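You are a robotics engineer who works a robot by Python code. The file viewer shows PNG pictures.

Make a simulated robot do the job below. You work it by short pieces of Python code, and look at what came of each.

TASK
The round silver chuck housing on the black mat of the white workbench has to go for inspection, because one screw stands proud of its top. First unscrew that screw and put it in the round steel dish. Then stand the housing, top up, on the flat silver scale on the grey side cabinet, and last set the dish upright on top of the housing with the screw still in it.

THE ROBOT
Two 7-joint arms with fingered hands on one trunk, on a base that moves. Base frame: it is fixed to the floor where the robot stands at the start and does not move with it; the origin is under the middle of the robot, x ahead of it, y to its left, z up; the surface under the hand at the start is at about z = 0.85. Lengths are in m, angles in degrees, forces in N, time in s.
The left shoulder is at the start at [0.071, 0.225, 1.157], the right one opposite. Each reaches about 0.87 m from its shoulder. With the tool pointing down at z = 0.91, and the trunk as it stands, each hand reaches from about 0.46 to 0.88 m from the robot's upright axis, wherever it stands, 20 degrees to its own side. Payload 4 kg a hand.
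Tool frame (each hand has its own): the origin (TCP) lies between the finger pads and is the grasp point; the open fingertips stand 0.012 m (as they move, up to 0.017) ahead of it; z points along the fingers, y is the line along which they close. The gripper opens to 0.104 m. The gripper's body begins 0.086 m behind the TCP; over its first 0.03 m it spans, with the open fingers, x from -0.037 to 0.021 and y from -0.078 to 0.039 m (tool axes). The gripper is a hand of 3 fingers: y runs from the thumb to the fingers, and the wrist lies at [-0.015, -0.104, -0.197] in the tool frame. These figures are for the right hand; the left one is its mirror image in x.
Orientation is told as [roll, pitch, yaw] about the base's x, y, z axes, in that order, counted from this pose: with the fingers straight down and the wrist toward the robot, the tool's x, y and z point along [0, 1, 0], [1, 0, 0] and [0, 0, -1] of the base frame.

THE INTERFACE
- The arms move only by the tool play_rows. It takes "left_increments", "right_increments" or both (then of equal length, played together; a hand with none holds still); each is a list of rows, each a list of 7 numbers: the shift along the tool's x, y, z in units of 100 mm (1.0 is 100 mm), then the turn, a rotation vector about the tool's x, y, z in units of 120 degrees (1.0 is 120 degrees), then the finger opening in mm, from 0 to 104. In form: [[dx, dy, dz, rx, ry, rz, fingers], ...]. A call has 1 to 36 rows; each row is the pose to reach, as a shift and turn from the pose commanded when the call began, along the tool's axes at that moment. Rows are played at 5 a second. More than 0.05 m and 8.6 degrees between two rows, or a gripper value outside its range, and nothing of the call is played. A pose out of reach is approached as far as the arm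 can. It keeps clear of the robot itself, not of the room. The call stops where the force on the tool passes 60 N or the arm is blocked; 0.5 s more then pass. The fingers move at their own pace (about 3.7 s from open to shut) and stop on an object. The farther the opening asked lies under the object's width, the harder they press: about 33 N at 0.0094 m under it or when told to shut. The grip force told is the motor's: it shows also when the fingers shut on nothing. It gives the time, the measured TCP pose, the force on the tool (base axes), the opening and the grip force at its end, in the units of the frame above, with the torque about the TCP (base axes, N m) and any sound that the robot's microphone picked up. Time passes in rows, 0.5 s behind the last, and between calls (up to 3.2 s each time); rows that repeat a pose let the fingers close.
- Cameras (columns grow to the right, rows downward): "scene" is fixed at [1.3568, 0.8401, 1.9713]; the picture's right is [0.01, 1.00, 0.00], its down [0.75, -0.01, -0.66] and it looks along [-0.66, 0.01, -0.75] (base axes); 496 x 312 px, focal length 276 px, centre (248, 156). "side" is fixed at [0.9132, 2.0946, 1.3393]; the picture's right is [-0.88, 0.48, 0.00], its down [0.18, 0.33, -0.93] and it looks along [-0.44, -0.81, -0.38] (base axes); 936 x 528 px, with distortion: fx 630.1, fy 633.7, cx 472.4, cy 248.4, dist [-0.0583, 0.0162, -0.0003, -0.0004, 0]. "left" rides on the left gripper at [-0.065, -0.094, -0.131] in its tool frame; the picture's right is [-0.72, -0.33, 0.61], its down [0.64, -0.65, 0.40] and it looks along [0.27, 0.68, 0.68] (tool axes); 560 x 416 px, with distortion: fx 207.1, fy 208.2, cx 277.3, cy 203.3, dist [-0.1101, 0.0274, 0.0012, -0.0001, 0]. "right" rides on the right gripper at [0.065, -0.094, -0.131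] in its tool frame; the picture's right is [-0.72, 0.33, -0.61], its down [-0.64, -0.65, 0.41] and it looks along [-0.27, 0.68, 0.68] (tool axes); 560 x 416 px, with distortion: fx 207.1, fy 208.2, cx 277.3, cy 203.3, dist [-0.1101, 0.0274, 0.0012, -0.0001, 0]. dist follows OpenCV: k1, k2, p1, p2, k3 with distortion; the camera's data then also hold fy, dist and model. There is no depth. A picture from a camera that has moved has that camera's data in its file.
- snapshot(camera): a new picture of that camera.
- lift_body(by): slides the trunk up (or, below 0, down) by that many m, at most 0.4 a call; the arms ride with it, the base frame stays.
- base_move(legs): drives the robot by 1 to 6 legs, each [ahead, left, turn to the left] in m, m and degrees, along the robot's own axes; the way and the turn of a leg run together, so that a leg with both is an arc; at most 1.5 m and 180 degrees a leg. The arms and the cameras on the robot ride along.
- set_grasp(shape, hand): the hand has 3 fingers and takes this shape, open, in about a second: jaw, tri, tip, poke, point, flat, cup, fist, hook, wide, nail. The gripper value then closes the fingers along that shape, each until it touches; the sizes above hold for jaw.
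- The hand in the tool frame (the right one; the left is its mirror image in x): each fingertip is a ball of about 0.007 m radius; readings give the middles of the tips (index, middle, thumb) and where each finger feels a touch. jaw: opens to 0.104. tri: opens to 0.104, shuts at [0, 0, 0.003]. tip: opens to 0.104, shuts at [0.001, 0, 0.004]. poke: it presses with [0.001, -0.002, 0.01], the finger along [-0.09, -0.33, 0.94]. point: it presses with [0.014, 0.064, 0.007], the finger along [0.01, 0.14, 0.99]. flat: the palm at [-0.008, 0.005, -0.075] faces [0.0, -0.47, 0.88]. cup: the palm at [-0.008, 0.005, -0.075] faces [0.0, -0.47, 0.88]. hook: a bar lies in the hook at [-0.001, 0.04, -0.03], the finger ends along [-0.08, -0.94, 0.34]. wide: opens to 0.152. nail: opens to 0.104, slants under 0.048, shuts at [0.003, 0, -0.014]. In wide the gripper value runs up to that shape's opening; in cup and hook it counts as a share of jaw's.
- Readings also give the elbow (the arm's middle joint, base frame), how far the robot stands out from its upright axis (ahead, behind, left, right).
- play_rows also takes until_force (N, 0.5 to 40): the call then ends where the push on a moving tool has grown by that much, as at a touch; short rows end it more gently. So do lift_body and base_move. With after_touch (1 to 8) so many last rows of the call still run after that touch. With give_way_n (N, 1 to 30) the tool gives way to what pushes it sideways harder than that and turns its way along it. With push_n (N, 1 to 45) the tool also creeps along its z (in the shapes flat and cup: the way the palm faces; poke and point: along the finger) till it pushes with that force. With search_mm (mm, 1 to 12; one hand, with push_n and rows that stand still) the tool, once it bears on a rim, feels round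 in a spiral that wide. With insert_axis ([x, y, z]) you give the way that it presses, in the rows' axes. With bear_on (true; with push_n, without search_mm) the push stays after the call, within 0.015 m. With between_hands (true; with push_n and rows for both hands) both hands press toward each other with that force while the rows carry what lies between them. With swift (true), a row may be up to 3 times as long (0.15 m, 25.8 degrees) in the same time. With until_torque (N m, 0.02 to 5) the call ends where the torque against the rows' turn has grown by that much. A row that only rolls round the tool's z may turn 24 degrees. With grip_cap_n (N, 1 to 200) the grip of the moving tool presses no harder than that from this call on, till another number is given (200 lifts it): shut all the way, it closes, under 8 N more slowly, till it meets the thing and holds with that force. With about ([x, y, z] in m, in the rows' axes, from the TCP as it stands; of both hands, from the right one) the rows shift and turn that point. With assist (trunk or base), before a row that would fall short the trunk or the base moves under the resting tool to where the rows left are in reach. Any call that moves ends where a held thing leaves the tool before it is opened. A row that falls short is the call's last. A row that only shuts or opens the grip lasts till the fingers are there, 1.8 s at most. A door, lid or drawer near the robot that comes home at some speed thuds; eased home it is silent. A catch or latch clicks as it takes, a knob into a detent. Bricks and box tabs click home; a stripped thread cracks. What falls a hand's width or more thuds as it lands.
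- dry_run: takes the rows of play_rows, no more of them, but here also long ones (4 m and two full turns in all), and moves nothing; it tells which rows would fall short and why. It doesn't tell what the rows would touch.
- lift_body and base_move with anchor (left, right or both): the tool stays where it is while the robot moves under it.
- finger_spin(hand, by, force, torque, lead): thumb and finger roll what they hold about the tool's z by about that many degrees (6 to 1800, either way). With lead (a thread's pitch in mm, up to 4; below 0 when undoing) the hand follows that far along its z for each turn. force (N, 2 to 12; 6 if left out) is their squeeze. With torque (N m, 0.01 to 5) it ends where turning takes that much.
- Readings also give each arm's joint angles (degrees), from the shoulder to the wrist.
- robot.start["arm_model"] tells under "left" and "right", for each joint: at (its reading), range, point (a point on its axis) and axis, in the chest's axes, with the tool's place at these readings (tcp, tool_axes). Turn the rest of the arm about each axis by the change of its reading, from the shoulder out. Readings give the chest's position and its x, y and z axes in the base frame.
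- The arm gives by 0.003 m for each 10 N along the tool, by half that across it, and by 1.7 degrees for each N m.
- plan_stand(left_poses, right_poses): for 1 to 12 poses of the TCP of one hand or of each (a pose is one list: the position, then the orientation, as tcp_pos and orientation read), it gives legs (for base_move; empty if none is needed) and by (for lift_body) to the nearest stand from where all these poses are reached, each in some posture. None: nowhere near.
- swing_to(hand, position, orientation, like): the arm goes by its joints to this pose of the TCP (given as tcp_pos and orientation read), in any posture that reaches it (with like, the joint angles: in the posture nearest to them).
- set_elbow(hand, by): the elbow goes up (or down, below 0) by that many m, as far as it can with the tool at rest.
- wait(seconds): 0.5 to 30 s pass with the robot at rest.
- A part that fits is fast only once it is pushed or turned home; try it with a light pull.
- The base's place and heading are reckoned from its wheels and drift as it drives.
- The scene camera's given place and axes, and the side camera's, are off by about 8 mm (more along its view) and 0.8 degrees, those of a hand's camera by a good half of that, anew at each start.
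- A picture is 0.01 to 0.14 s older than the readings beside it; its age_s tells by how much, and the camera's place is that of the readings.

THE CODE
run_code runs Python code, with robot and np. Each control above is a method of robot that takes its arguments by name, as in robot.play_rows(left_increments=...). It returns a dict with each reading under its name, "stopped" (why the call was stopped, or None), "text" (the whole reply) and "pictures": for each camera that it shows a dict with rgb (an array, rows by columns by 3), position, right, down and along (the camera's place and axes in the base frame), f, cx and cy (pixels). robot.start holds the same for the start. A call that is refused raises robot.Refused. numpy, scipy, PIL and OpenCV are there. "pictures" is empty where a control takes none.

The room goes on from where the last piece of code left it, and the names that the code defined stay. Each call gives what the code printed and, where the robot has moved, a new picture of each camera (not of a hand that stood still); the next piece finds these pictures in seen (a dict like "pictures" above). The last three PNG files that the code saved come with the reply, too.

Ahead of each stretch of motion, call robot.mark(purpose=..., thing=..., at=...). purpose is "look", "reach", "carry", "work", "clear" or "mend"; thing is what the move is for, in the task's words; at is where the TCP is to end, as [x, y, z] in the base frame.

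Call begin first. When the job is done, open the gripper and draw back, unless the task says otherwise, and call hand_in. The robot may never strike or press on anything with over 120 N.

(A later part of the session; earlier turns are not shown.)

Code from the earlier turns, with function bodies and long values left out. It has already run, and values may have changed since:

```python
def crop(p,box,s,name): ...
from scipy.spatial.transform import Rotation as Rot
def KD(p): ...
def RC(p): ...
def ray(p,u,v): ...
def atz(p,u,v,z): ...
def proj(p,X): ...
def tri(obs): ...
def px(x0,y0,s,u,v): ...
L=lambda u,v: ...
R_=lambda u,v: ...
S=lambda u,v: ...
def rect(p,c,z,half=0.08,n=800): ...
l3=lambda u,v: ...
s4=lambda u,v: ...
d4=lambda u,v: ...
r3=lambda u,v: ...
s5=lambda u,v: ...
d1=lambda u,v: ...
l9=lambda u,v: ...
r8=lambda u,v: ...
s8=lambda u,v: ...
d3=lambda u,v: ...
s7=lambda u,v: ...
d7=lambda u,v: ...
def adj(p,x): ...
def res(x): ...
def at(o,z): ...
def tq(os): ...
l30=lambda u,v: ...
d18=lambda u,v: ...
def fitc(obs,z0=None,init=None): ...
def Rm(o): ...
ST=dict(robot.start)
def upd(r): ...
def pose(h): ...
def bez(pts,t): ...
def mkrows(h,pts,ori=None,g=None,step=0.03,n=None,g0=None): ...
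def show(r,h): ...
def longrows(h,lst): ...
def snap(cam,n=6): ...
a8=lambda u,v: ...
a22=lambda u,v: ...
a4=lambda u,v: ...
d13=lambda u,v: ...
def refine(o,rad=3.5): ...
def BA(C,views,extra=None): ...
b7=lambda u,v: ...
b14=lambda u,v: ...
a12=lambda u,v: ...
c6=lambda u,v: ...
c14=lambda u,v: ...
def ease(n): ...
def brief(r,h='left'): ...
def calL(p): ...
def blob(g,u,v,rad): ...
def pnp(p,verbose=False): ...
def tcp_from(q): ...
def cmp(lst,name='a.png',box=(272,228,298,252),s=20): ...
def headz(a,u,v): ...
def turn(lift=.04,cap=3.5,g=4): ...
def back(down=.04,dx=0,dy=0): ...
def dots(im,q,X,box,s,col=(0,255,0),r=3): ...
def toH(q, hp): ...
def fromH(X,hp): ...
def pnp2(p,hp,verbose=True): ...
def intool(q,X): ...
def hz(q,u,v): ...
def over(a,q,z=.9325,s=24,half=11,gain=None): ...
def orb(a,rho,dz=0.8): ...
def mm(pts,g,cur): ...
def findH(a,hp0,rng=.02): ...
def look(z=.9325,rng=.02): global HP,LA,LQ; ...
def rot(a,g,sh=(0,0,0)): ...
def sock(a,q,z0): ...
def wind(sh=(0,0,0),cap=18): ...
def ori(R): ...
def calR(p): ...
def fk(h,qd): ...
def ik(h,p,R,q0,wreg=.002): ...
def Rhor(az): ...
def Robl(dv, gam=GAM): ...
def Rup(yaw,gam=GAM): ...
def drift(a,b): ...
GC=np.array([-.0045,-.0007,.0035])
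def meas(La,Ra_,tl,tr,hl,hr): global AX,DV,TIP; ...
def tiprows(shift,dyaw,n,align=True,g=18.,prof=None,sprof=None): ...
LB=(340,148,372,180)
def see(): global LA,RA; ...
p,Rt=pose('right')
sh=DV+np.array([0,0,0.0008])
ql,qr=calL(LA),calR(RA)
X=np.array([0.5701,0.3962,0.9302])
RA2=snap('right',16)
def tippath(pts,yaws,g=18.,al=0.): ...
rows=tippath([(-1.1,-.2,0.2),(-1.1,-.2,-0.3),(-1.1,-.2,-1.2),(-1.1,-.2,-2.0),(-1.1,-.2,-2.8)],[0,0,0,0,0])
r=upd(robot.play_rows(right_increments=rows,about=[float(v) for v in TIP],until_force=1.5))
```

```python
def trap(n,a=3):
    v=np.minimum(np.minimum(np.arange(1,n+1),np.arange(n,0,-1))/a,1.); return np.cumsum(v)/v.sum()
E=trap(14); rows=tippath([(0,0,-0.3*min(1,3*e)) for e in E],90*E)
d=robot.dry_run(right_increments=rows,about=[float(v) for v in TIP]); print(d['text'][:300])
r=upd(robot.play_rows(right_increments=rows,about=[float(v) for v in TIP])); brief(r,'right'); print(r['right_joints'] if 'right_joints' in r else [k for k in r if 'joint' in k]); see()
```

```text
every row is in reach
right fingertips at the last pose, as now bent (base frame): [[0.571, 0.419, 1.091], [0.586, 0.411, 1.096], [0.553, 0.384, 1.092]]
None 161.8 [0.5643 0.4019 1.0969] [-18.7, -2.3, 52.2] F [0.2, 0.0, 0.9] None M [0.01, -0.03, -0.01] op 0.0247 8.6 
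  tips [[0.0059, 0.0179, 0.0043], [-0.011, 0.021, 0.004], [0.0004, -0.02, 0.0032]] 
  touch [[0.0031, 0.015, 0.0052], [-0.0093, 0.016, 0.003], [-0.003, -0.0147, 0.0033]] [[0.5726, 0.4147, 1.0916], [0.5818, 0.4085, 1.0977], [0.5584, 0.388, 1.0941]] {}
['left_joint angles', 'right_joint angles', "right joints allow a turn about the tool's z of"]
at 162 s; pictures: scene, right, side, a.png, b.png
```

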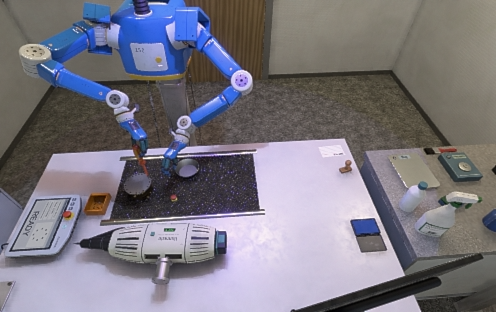

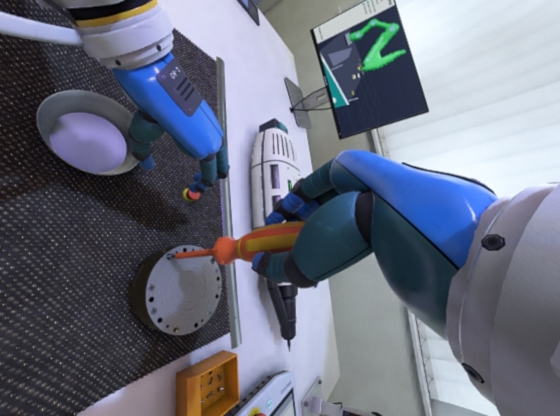

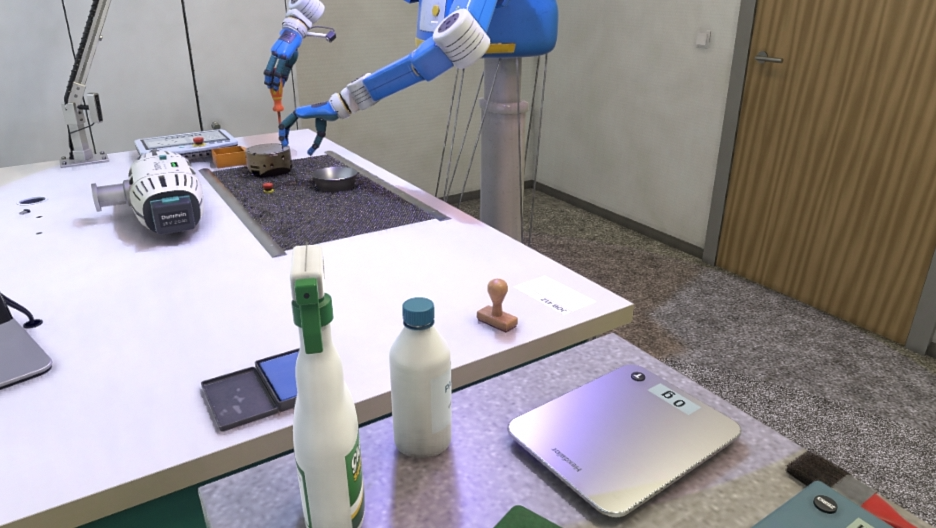

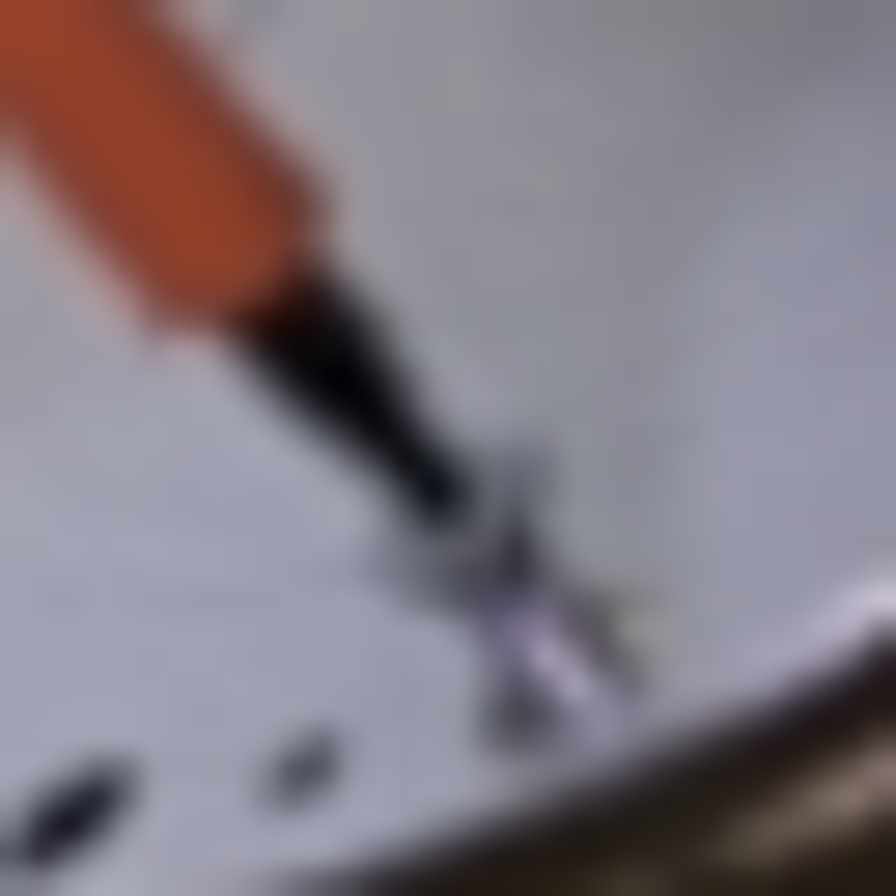

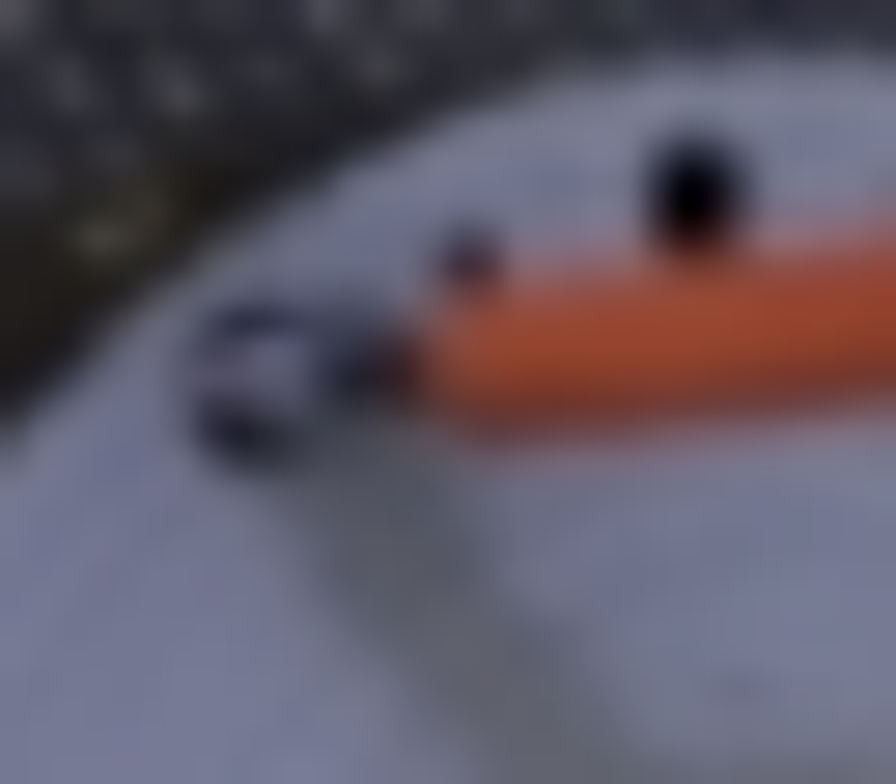

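```python
HIST=[(LA,RA)]
print(ST['right_joint angles'])
for a in (88,100,110,120):
    E=trap(17); rows=tippath([(0,0,0) for e in E],a*E)
    d=robot.dry_run(right_increments=rows,about=[float(v) for v in TIP]); print(a,d['text'][:300])
```

```text
[87.8, 42.9, -95.1, 106.8, 43.1, -47.4, 48.6]
88 every row is in reach
right fingertips at the last pose, as now bent (base frame): [[0.547, 0.4, 1.091], [0.556, 0.414, 1.096], [0.58, 0.379, 1.092]]
100 every row is in reach
right fingertips at the last pose, as now bent (base frame): [[0.547, 0.395, 1.091], [0.552, 0.411, 1.096], [0.584, 0.382, 1.092]]
110 every row is in reach
right fingertips at the last pose, as now bent (base frame): [[0.548, 0.391, 1.091], [0.55, 0.407, 1.096], [0.586, 0.385, 1.092]]
120 every row is in reach
right fingertips at the last pose, as now bent (base frame): [[0.549, 0.388, 1.091], [0.549, 0.404, 1.096], [0.588, 0.388, 1.092]]
at 162 s; pictures: scene, side
```

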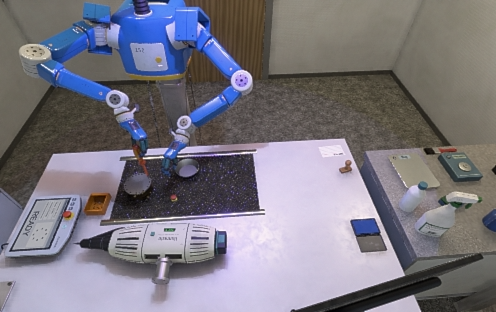

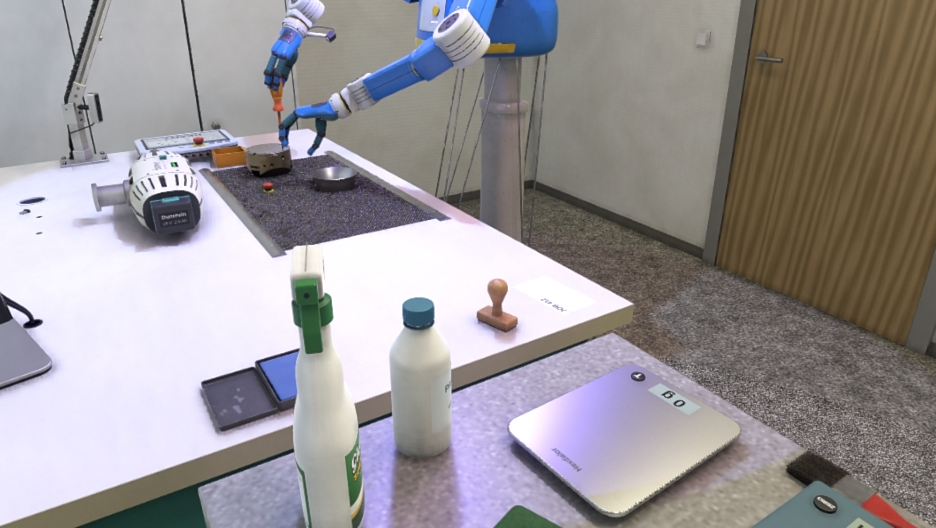

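```python
for a in (130,140,150,160,178):
    E=trap(26); rows=tippath([(0,0,0) for e in E],a*E)
    d=robot.dry_run(right_increments=rows,about=[float(v) for v in TIP]); print(a,d['text'][:500])
print([ (j['range']) for j in robot.start['arm_model']['right']['joints']] if 'joints' in robot.start['arm_model']['right'] else robot.start['arm_model']['right'].keys())
```

```text
130 every row is in reach
right fingertips at the last pose, as now bent (base frame): [[0.551, 0.384, 1.091], [0.548, 0.4, 1.096], [0.589, 0.391, 1.092]]
140 right hand would fall short: row 25, 26 (row 25: joint 6 at its end (1 is at the shoulder); short by 0.002 m and 4.0 degrees; no clear posture reaches the last pose from here; it does with the base 0.1 m ahead and 0.0 to the left; it does with the tool turned by [3.0, -14.0, -5.0] degrees about the base axes; with assist the robot looks for a place from which the rows are in reach)
right fingertips at the last pose, as now bent (base frame): [[0.554, 0.381, 1.091], [0.547, 0.396, 1.096], [0.59, 
150 right hand would fall short: row 23, 24, 25, 26 (row 23: joint 6 at its end (1 is at the shoulder); short by 0.002 m and 5.0 degrees; no clear posture reaches the last pose from here; it does with the base 0.1 m ahead and 0.0 to the left; it does with the tool turned by [10.0, -26.0, -10.0] degrees about the base axes; with assist the robot looks for a place from which the rows are in reach)
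right fingertips at the last pose, as now bent (base frame): [[0.556, 0.379, 1.091], [0.548, 0.393, 1.096
160 right hand would fall short: row 22, 23, 24, 25, 26 (row 22: joint 6 at its end (1 is at the shoulder); short by 0.002 m and 7.0 degrees; no clear posture reaches the last pose from here; it does with the base 0.1 m ahead and 0.0 to the left; it does with the tool turned by [15.0, -24.0, -10.0] degrees about the base axes; with assist the robot looks for a place from which the rows are in reach)
right fingertips at the last pose, as now bent (base frame): [[0.56, 0.377, 1.091], [0.549, 0.389, 1.
178 right hand would fall short: row 20, 21, 22, 23, 24, 25, 26 (row 20: joint 6 at its end (1 is at the shoulder); short by 0.002 m and 7.0 degrees; no clear posture reaches the last pose from here; it does with the base 0.1 m ahead and 0.0 to the left; it does with the tool turned by [22.0, -18.0, -10.0] degrees about the base axes; with assist the robot looks for a place from which the rows are in reach)
right fingertips at the last pose, as now bent (base frame): [[0.566, 0.375, 1.091], [0.552, 
dict_keys(['at', 'range', 'point', 'axis', 'slides', 'tcp', 'tool_axes'])
at 162 s; pictures: scene, side
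```

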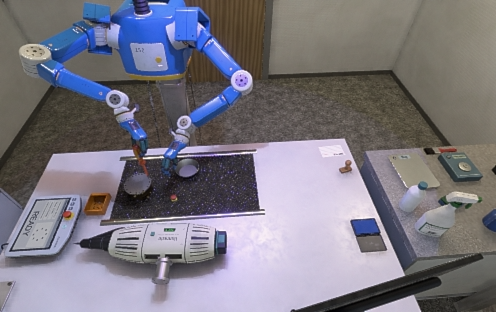

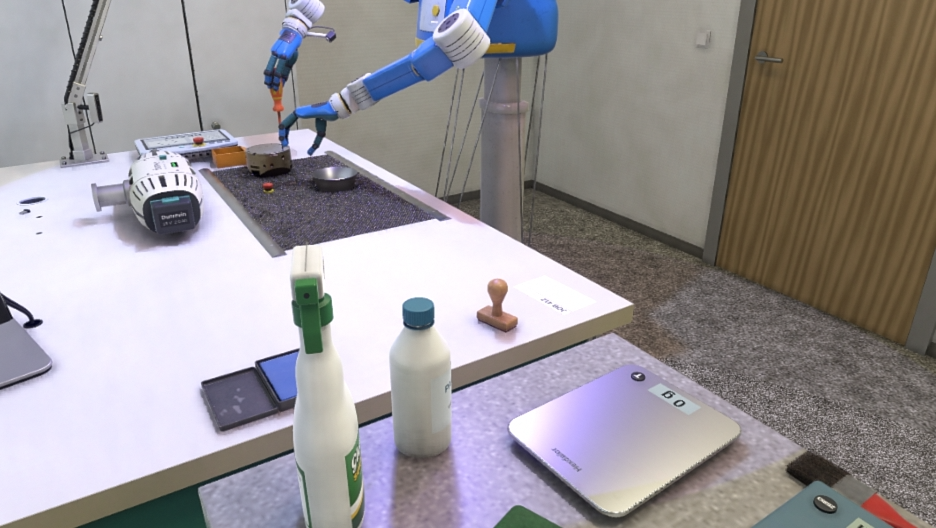

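```python
E=trap(17); rows=tippath([(0,0,0) for e in E],110*E)
r=upd(robot.play_rows(right_increments=rows,about=[float(v) for v in TIP])); brief(r,'right'); print(r['right_joint angles']); see(); HIST.append((LA,RA))
```

```text
None 165.9 [0.5669 0.3893 1.0953] [-18.5, -2.2, 162.3] F [-0.4, -0.1, 0.6] None M [0.02, 0.04, 0.01] op 0.0244 7.9 
  tips [[0.0059, 0.0179, 0.0043], [-0.011, 0.021, 0.004], [0.0004, -0.02, 0.0032]] 
  touch [[0.0028, 0.0154, 0.0052], [-0.0092, 0.0157, 0.0035], [-0.0032, -0.0152, 0.0025]] [[0.5517, 0.3931, 1.0901], [0.5549, 0.4034, 1.0955], [0.5825, 0.3883, 1.0934]] {}
[79.4, 26.0, -77.2, 50.5, 129.9, -90.2, -132.1]
at 166 s; pictures: scene, right, side, a.png, b.png
```

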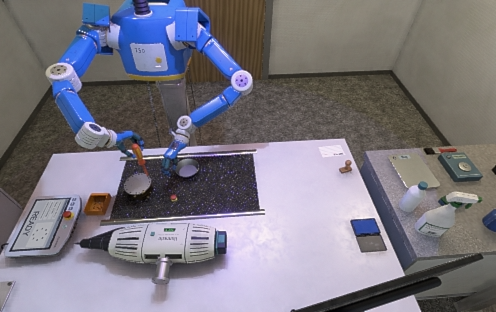

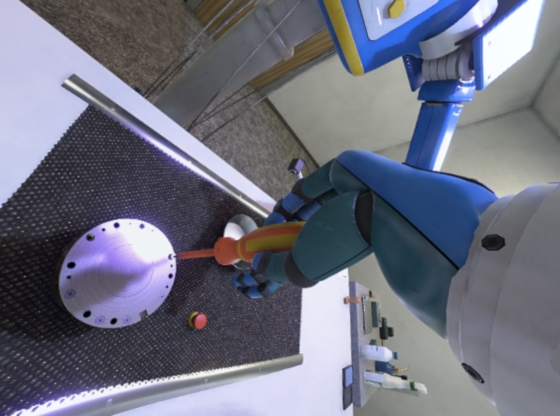

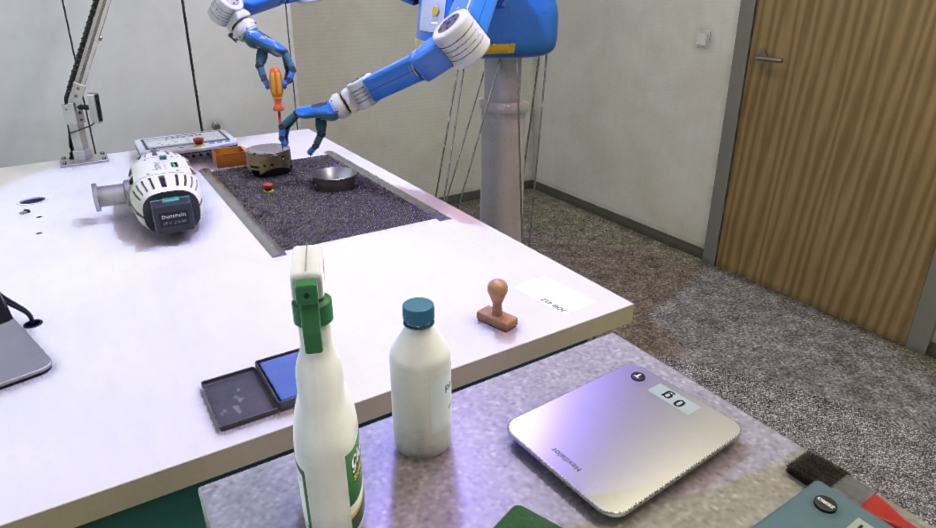

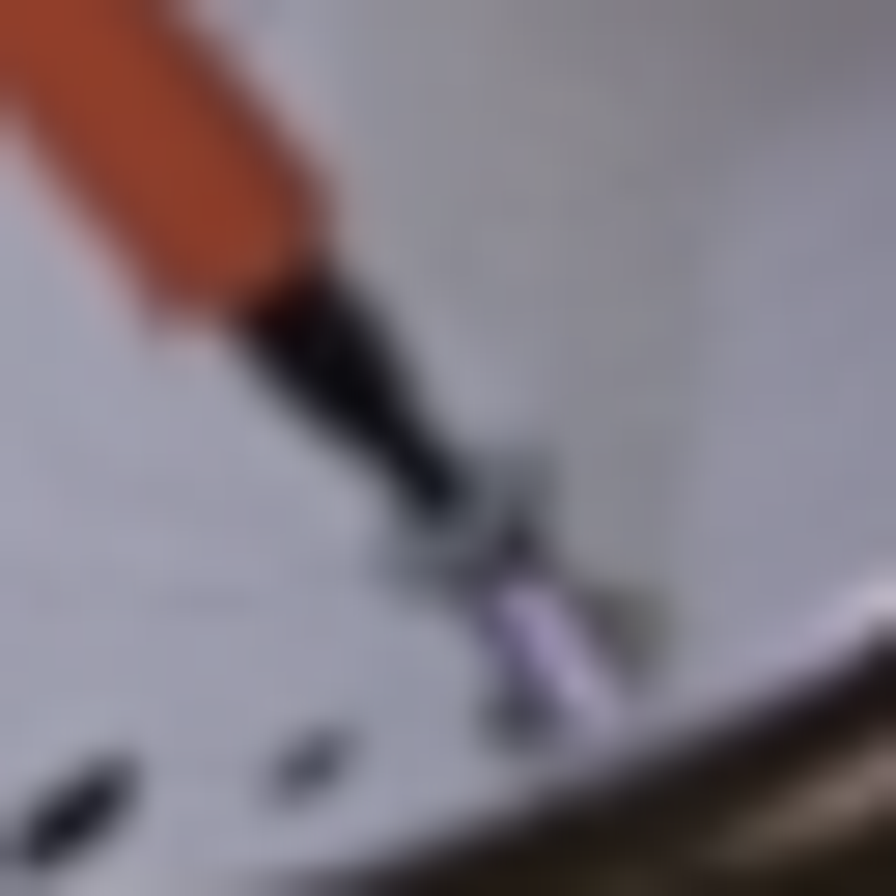

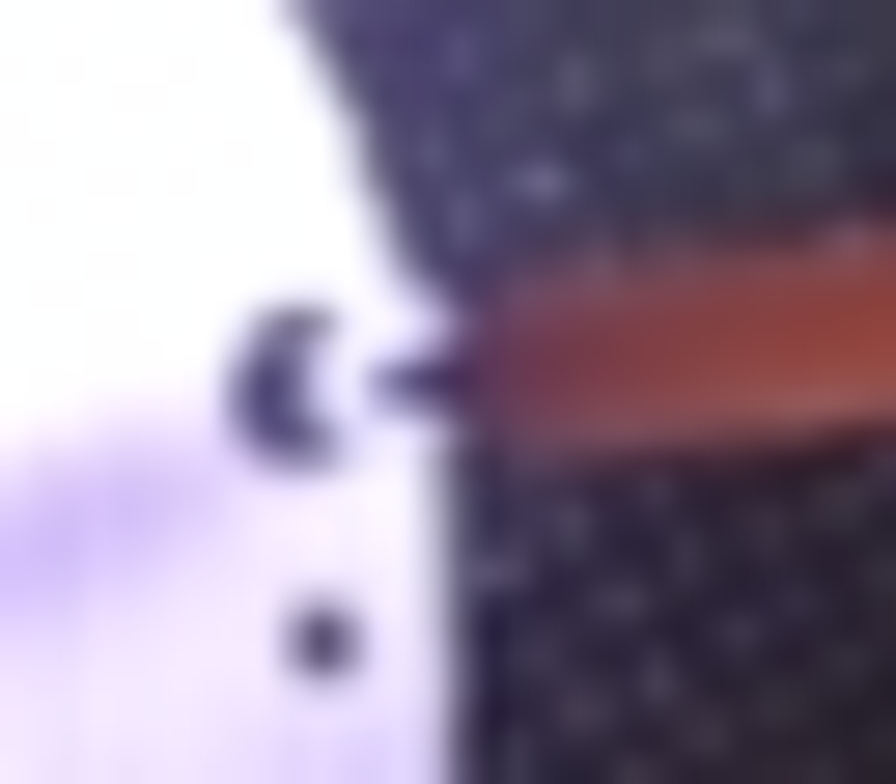

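```python
def windback(a=179.5,up=4.0,end=2.8,dx=0,dy=0):
    E=trap(24); pts=[(0,0,1.5),(0,0,up-.5),(0,0,up)]+[(dx*e,dy*e,up+(end-up)*max(0,(e-.85)/.15)) for e in E]
    rows=tippath(pts,np.r_[0,0,0,-a*E])
    r=upd(robot.play_rows(right_increments=rows,about=[float(v) for v in TIP])); brief(r,'right'); print(r['right_joint angles']); see(); HIST.append((LA,RA))
windback()
```

```text
None 171.8 [0.5719 0.4015 1.0983] [-18.3, -2.1, -17.1] F [0.7, 0.2, 0.9] None M [-0.01, 0.03, -0.02] op 0.0244 8.3 
  tips [[0.0059, 0.0179, 0.0043], [-0.011, 0.021, 0.004], [-0.001, -0.0199, 0.0031]] 
  touch [[0.0027, 0.0148, 0.0044], [-0.009, 0.0162, 0.0034], [-0.0025, -0.0152, 0.003]] [[0.5866, 0.3982, 1.0938], [0.5846, 0.3875, 1.0985], [0.5565, 0.4028, 1.0957]] {}
[89.6, 19.8, -89.7, 83.5, 55.8, -96.2, 95.6]
at 172 s; pictures: scene, right, side, a.png, b.png
```

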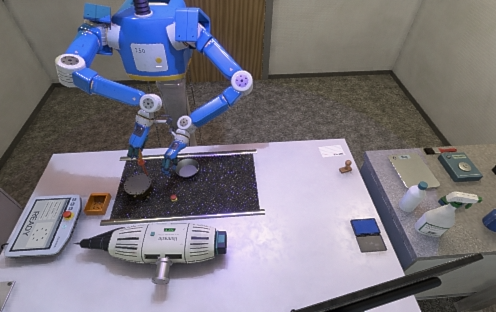

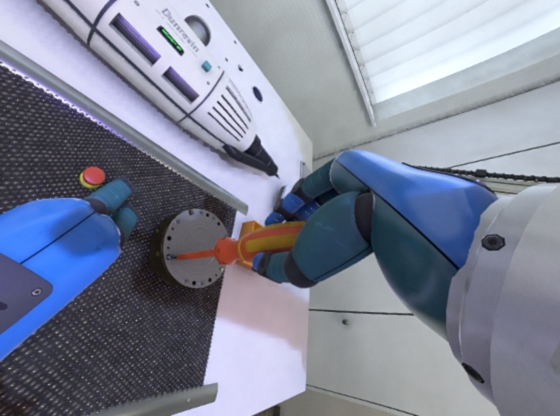

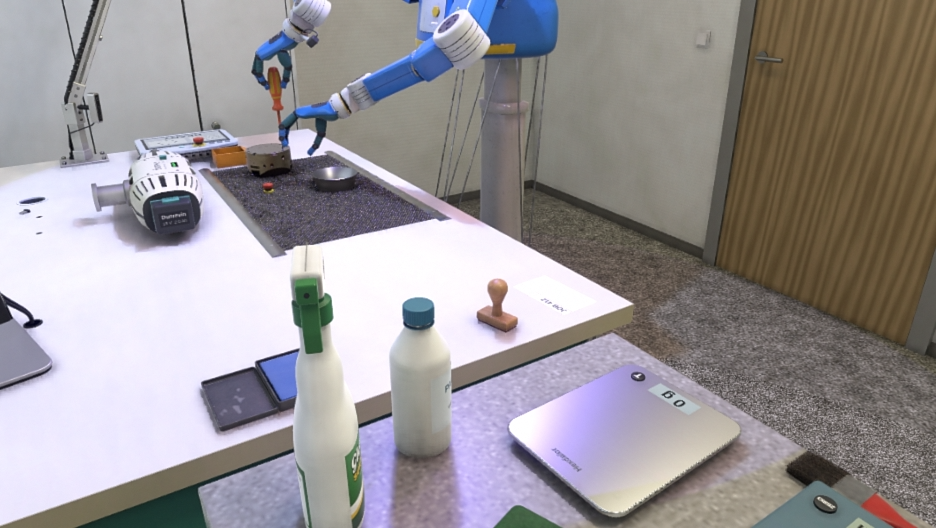

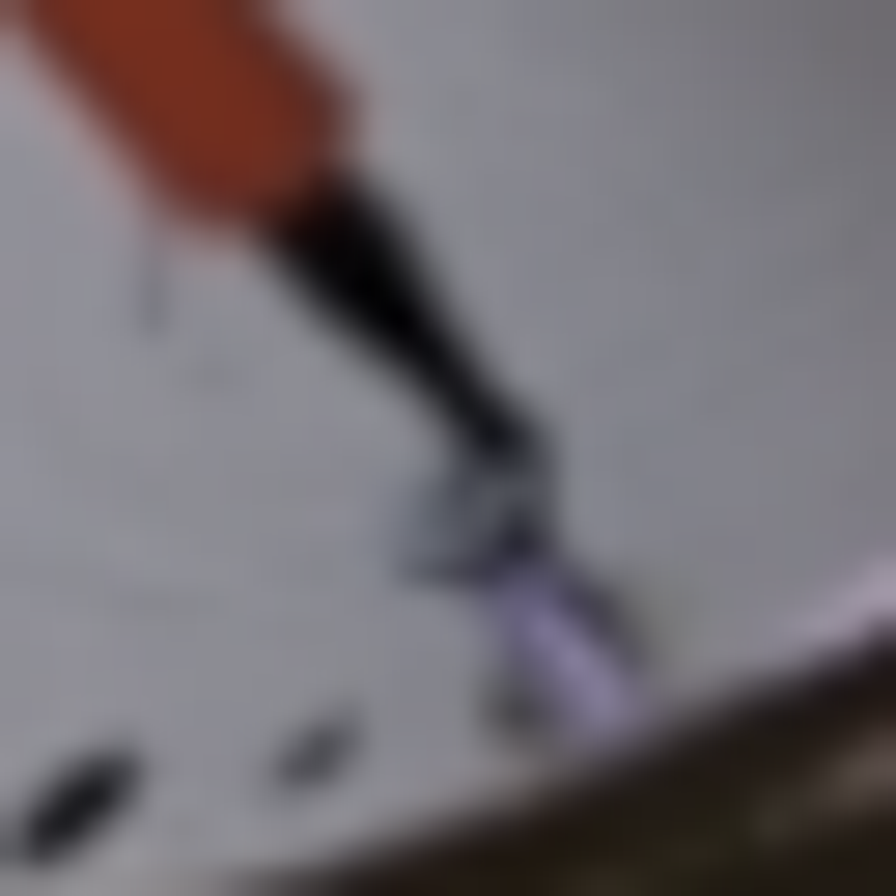

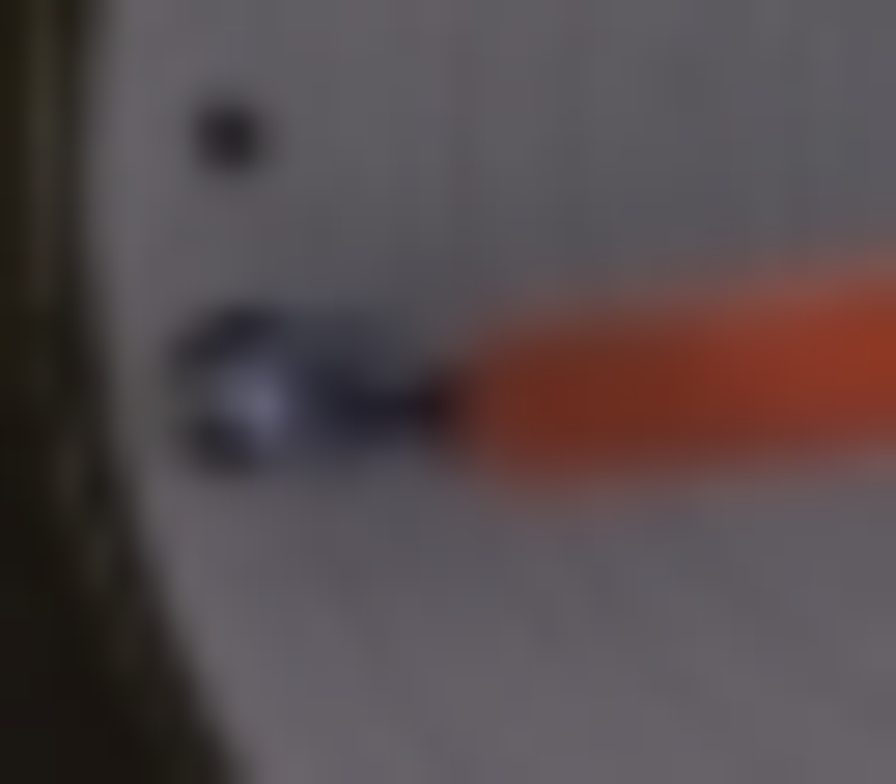

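```python
def M(tl,tr,hl,hr): meas(LA,RA,px(340,148,28,*tl),px(160,243,28,*tr),px(340,148,28,*hl),px(160,243,28,*hr))
T0=TIP.copy()
M((505,455),(352,414),(465,508),(335,395))
def cent(p,box,s,u,v,rad,dark=True,thr=None):
    g=p['rgb'].astype(float)[...,0]; c=np.array(px(box[0],box[1],s,u,v))
    yy,xx=np.mgrid[:g.shape[0],:g.shape[1]]
    for it in range(6):
        m=np.clip(rad+.5-np.hypot(xx-c[0],yy-c[1]),0,1)
        t=thr if thr is not None else np.percentile(g[m>0],60)
        w=np.clip(t-g,0,None)*m; c=np.array([(w*xx).sum(),(w*yy).sum()])/w.sum()
    return ((c+.5-np.array(box[:2]))*s).round(1)
for L,Rr in HIST: print(cent(L,LB,28,315,755,2.5),cent(L,LB,28,75,810,3.5),cent(L,LB,28,350,330,7,thr=55))
```

```text
tip [0.5689 0.3944 0.9308] [0.001, 0.001] head [0.5696 0.396  0.9304] [0.0004, 0.0004] head-tip mm [ 0.6981  1.5806 -0.3778] 
 tip in tool [ 0.0468 -0.0074  0.1605] len 0.1653 axis world [-0.0051 -0.0022 -1.    ]
[305.8 770.2] [ 67.3 822.2] [350.4 390.1]
[312.  766.1] [ 71.  820.7] [348.4 383.7]
[317.5 755.2] [ 74.3 809.6] [384.4 302.2]
at 172 s; pictures: none, as the robot has not moved
```

```python
TIP=(TIP+T0)/2; AX=(TIP-GC)/np.linalg.norm(TIP-GC)
def rep():
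    a,b,c=cent(LA,LB,28,315,755,2.5),cent(LA,LB,28,75,810,3.5),cent(LA,LB,28,350,330,7,thr=55); print('cone rel',(c-(a+b-[75,810]+[315,755])/2).round(1))
def seat(dx,dy,dz,yaw=12):
    rows=tippath([(dx*.6,dy*.6,0.2),(dx,dy,0.1),(dx,dy,-dz*.35),(dx,dy,-dz*.7),(dx,dy,-dz),(dx,dy,-dz),(dx,dy,-dz)],np.array([0,0,0,.1,.3,.7,1])*yaw)
    r=upd(robot.play_rows(right_increments=rows,about=[float(v) for v in TIP])); brief(r,'right'); see(); HIST.append((LA,RA)); rep()
seat(.7,1.6,2.9)
```

```text
None 173.7 [0.5708 0.4062 1.097 ] [-18.4, -2.4, -5.1] F [-0.2, 1.3, 4.1] None M [-0.05, -0.03, -0.04] op 0.0249 8.3 
  tips [[0.0045, 0.0189, 0.0036], [-0.0102, 0.021, 0.0048], [0.0003, -0.0198, 0.0015]] 
  touch [[0.0018, 0.0144, 0.0037], [-0.0083, 0.0168, 0.0029], [-0.0023, -0.0149, 0.0025]] [[0.5853, 0.4054, 1.0935], [0.5867, 0.396, 1.0976], [0.5558, 0.4046, 1.0947]] {}
cone rel [  88.1 -456.9]
at 174 s; pictures: scene, right, side, a.png, b.png
```

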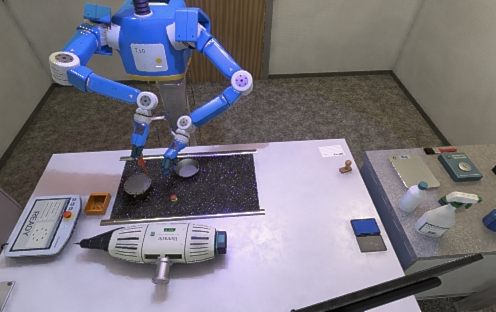

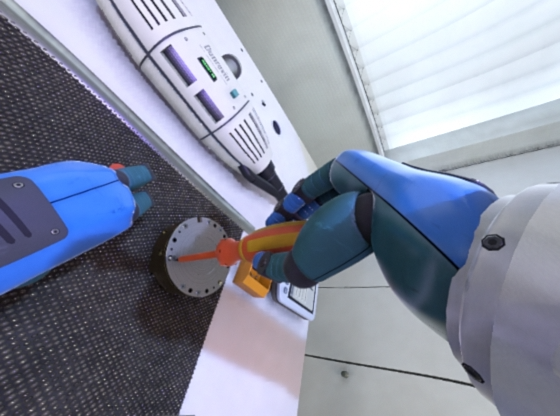

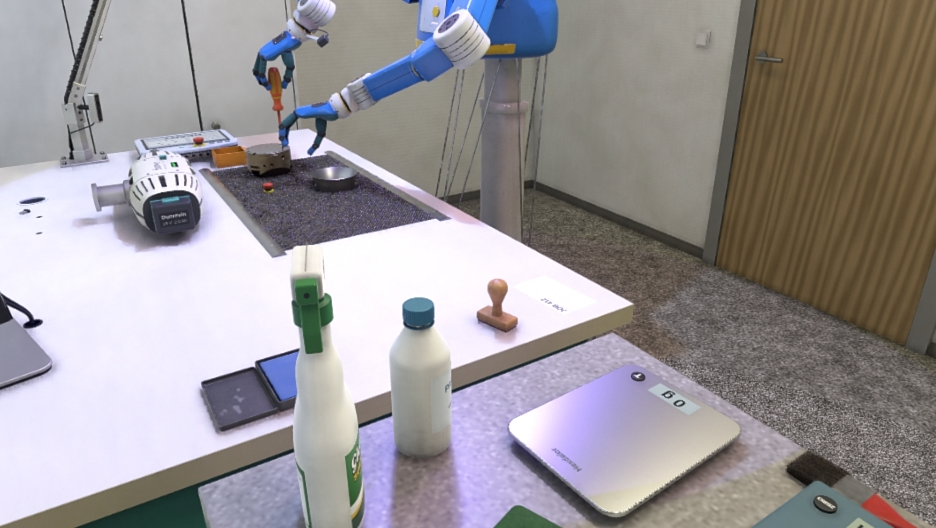

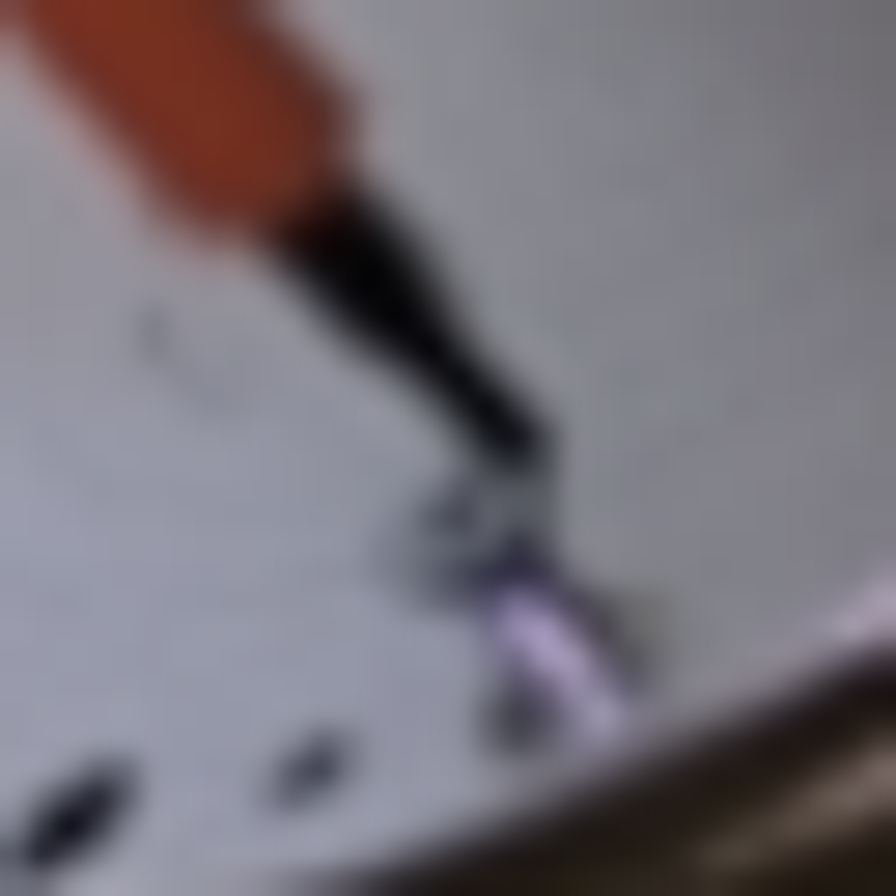

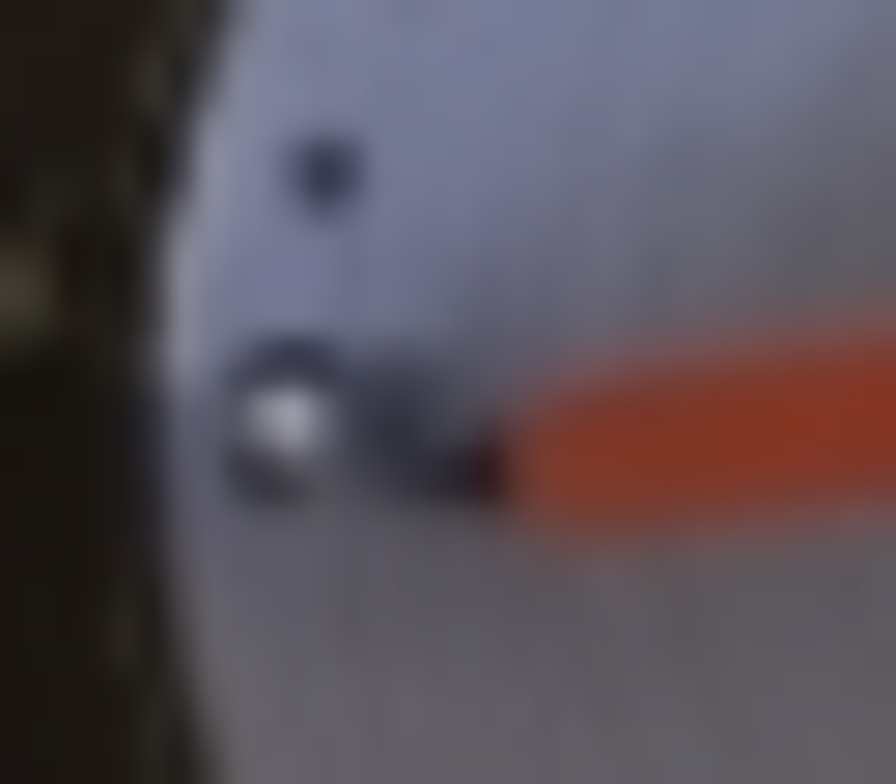

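```python
rows=tippath([(0,0,1.5),(0,0,3.5),(0,0,4.8),(0,0,4.8),(0,0,4.8)],[0,0,-3,-9,-12])
r=upd(robot.play_rows(right_increments=rows,about=[float(v) for v in TIP])); brief(r,'right'); see(); HIST.append((LA,RA)); rep()
```

```text
None 175.3 [0.5721 0.4041 1.1002] [-18.4, -2.4, -16.9] F [0.4, 0.4, -0.5] None M [0.02, -0.01, -0.02] op 0.0249 7.7 
  tips [[0.0045, 0.0189, 0.0036], [-0.0098, 0.0208, 0.0041], [-0.0002, -0.0199, 0.0028]] 
  touch [[0.0023, 0.0137, 0.0038], [-0.0082, 0.0163, 0.0041], [-0.0023, -0.0152, 0.0032]] [[0.5857, 0.401, 1.0964], [0.5851, 0.3907, 1.0996], [0.5567, 0.4054, 1.0973]] {}
cone rel [  88.6 -618.8]
at 175 s; pictures: scene, right, side, a.png, b.png
```

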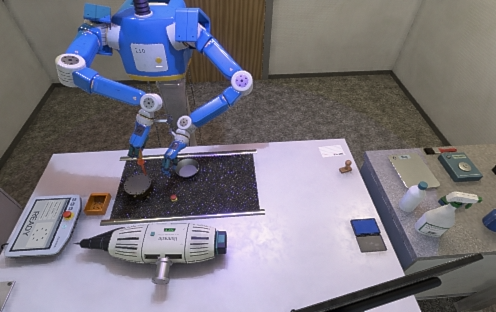

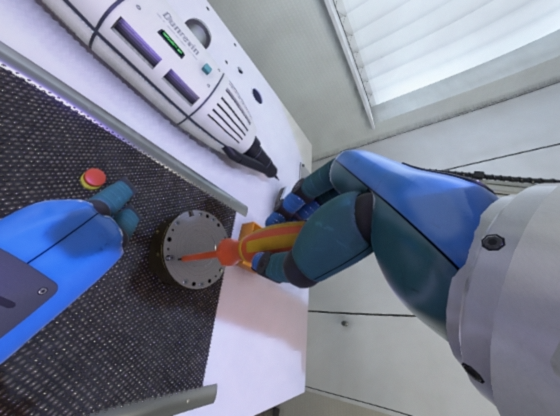

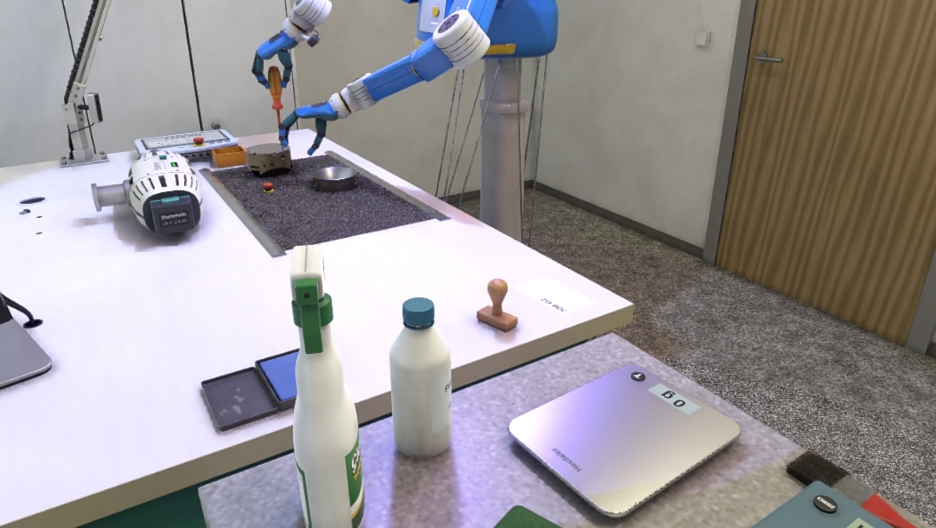

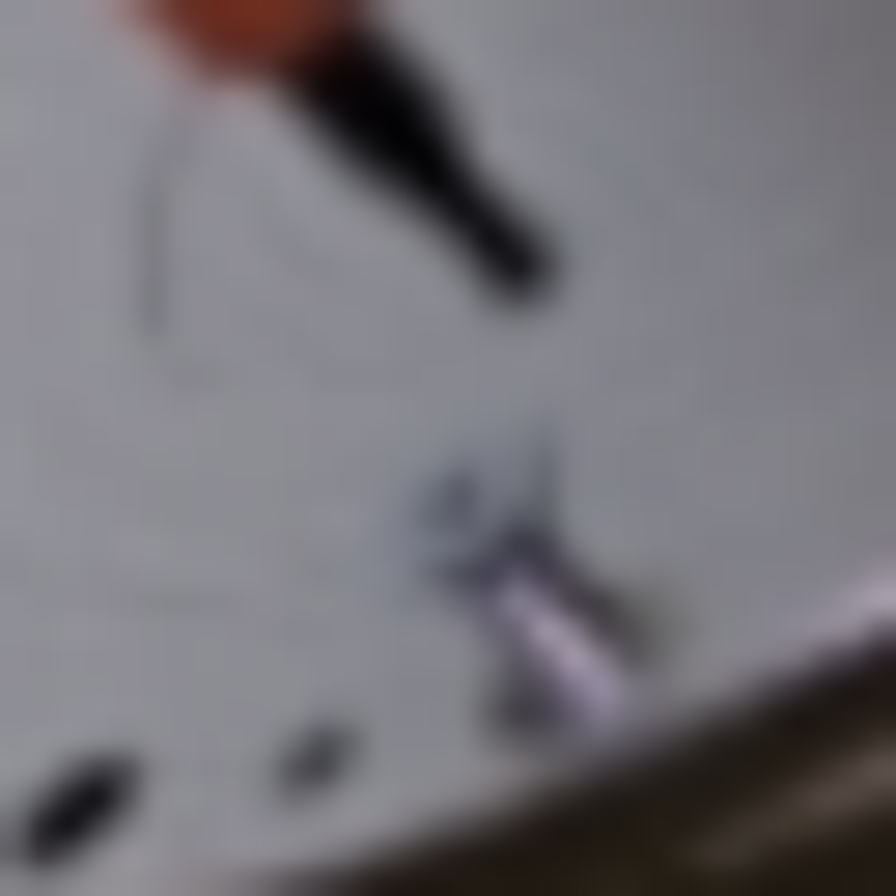

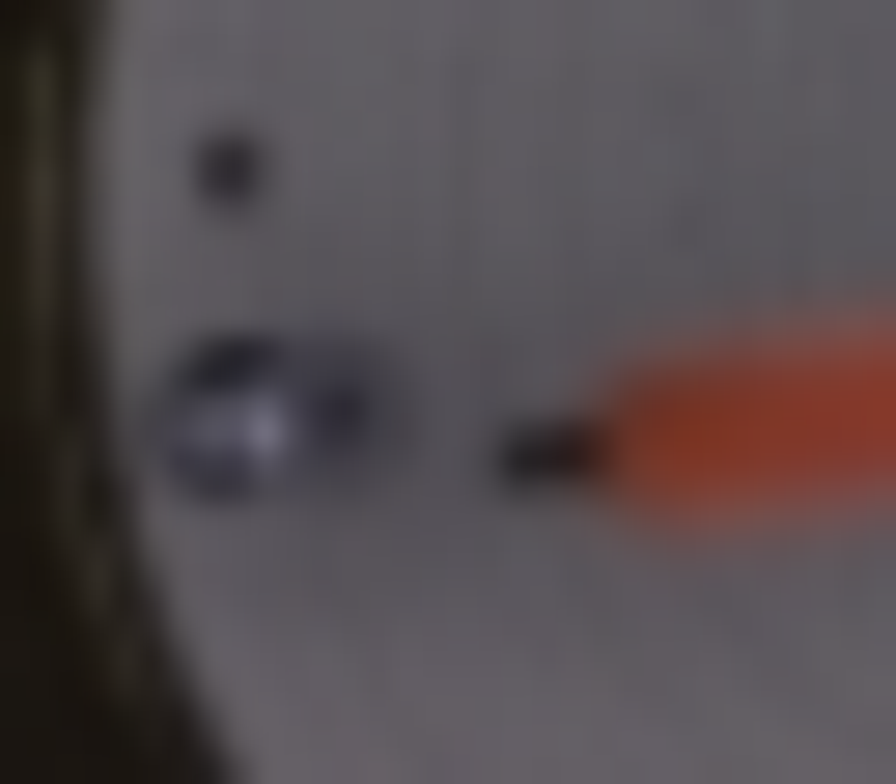

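```python
M((530,280),(512,460),(458,508),(335,412))
d=DV*1000+[0,0,1.8]; E=ease(4)
r=upd(robot.play_rows(right_increments=tippath([d*e for e in E],0*E,al=1.),about=[float(v) for v in TIP])); brief(r,'right'); see(); HIST.append((LA,RA)); rep()
```

```text
tip [0.5706 0.3881 0.9338] [0.0009, 0.0009] head [0.5704 0.3959 0.9302] [0.0007, 0.0007] head-tip mm [-0.2126  7.8158 -3.563 ] 
 tip in tool [ 0.0393 -0.004   0.1635] len 0.1659 axis world [ 0.0051 -0.0577 -0.9983]
None 177.2 [0.5733 0.4012 1.1002] [-15.3, -0.8, -17.0] F [0.3, -0.7, -1.1] None M [-0.01, 0.01, 0.01] op 0.0249 8.1 
  tips [[0.0045, 0.0189, 0.0036], [-0.0098, 0.0208, 0.0041], [-0.0002, -0.0199, 0.0028]] 
  touch [[0.002, 0.0141, 0.0037], [-0.0091, 0.015, 0.0028], [-0.0022, -0.015, 0.0032]] [[0.5871, 0.398, 1.0963], [0.5849, 0.3877, 1.1001], [0.5581, 0.4027, 1.0975]] {}
cone rel [  -6.7 -462.8]
at 177 s; pictures: scene, right, side, a.png, b.png
```

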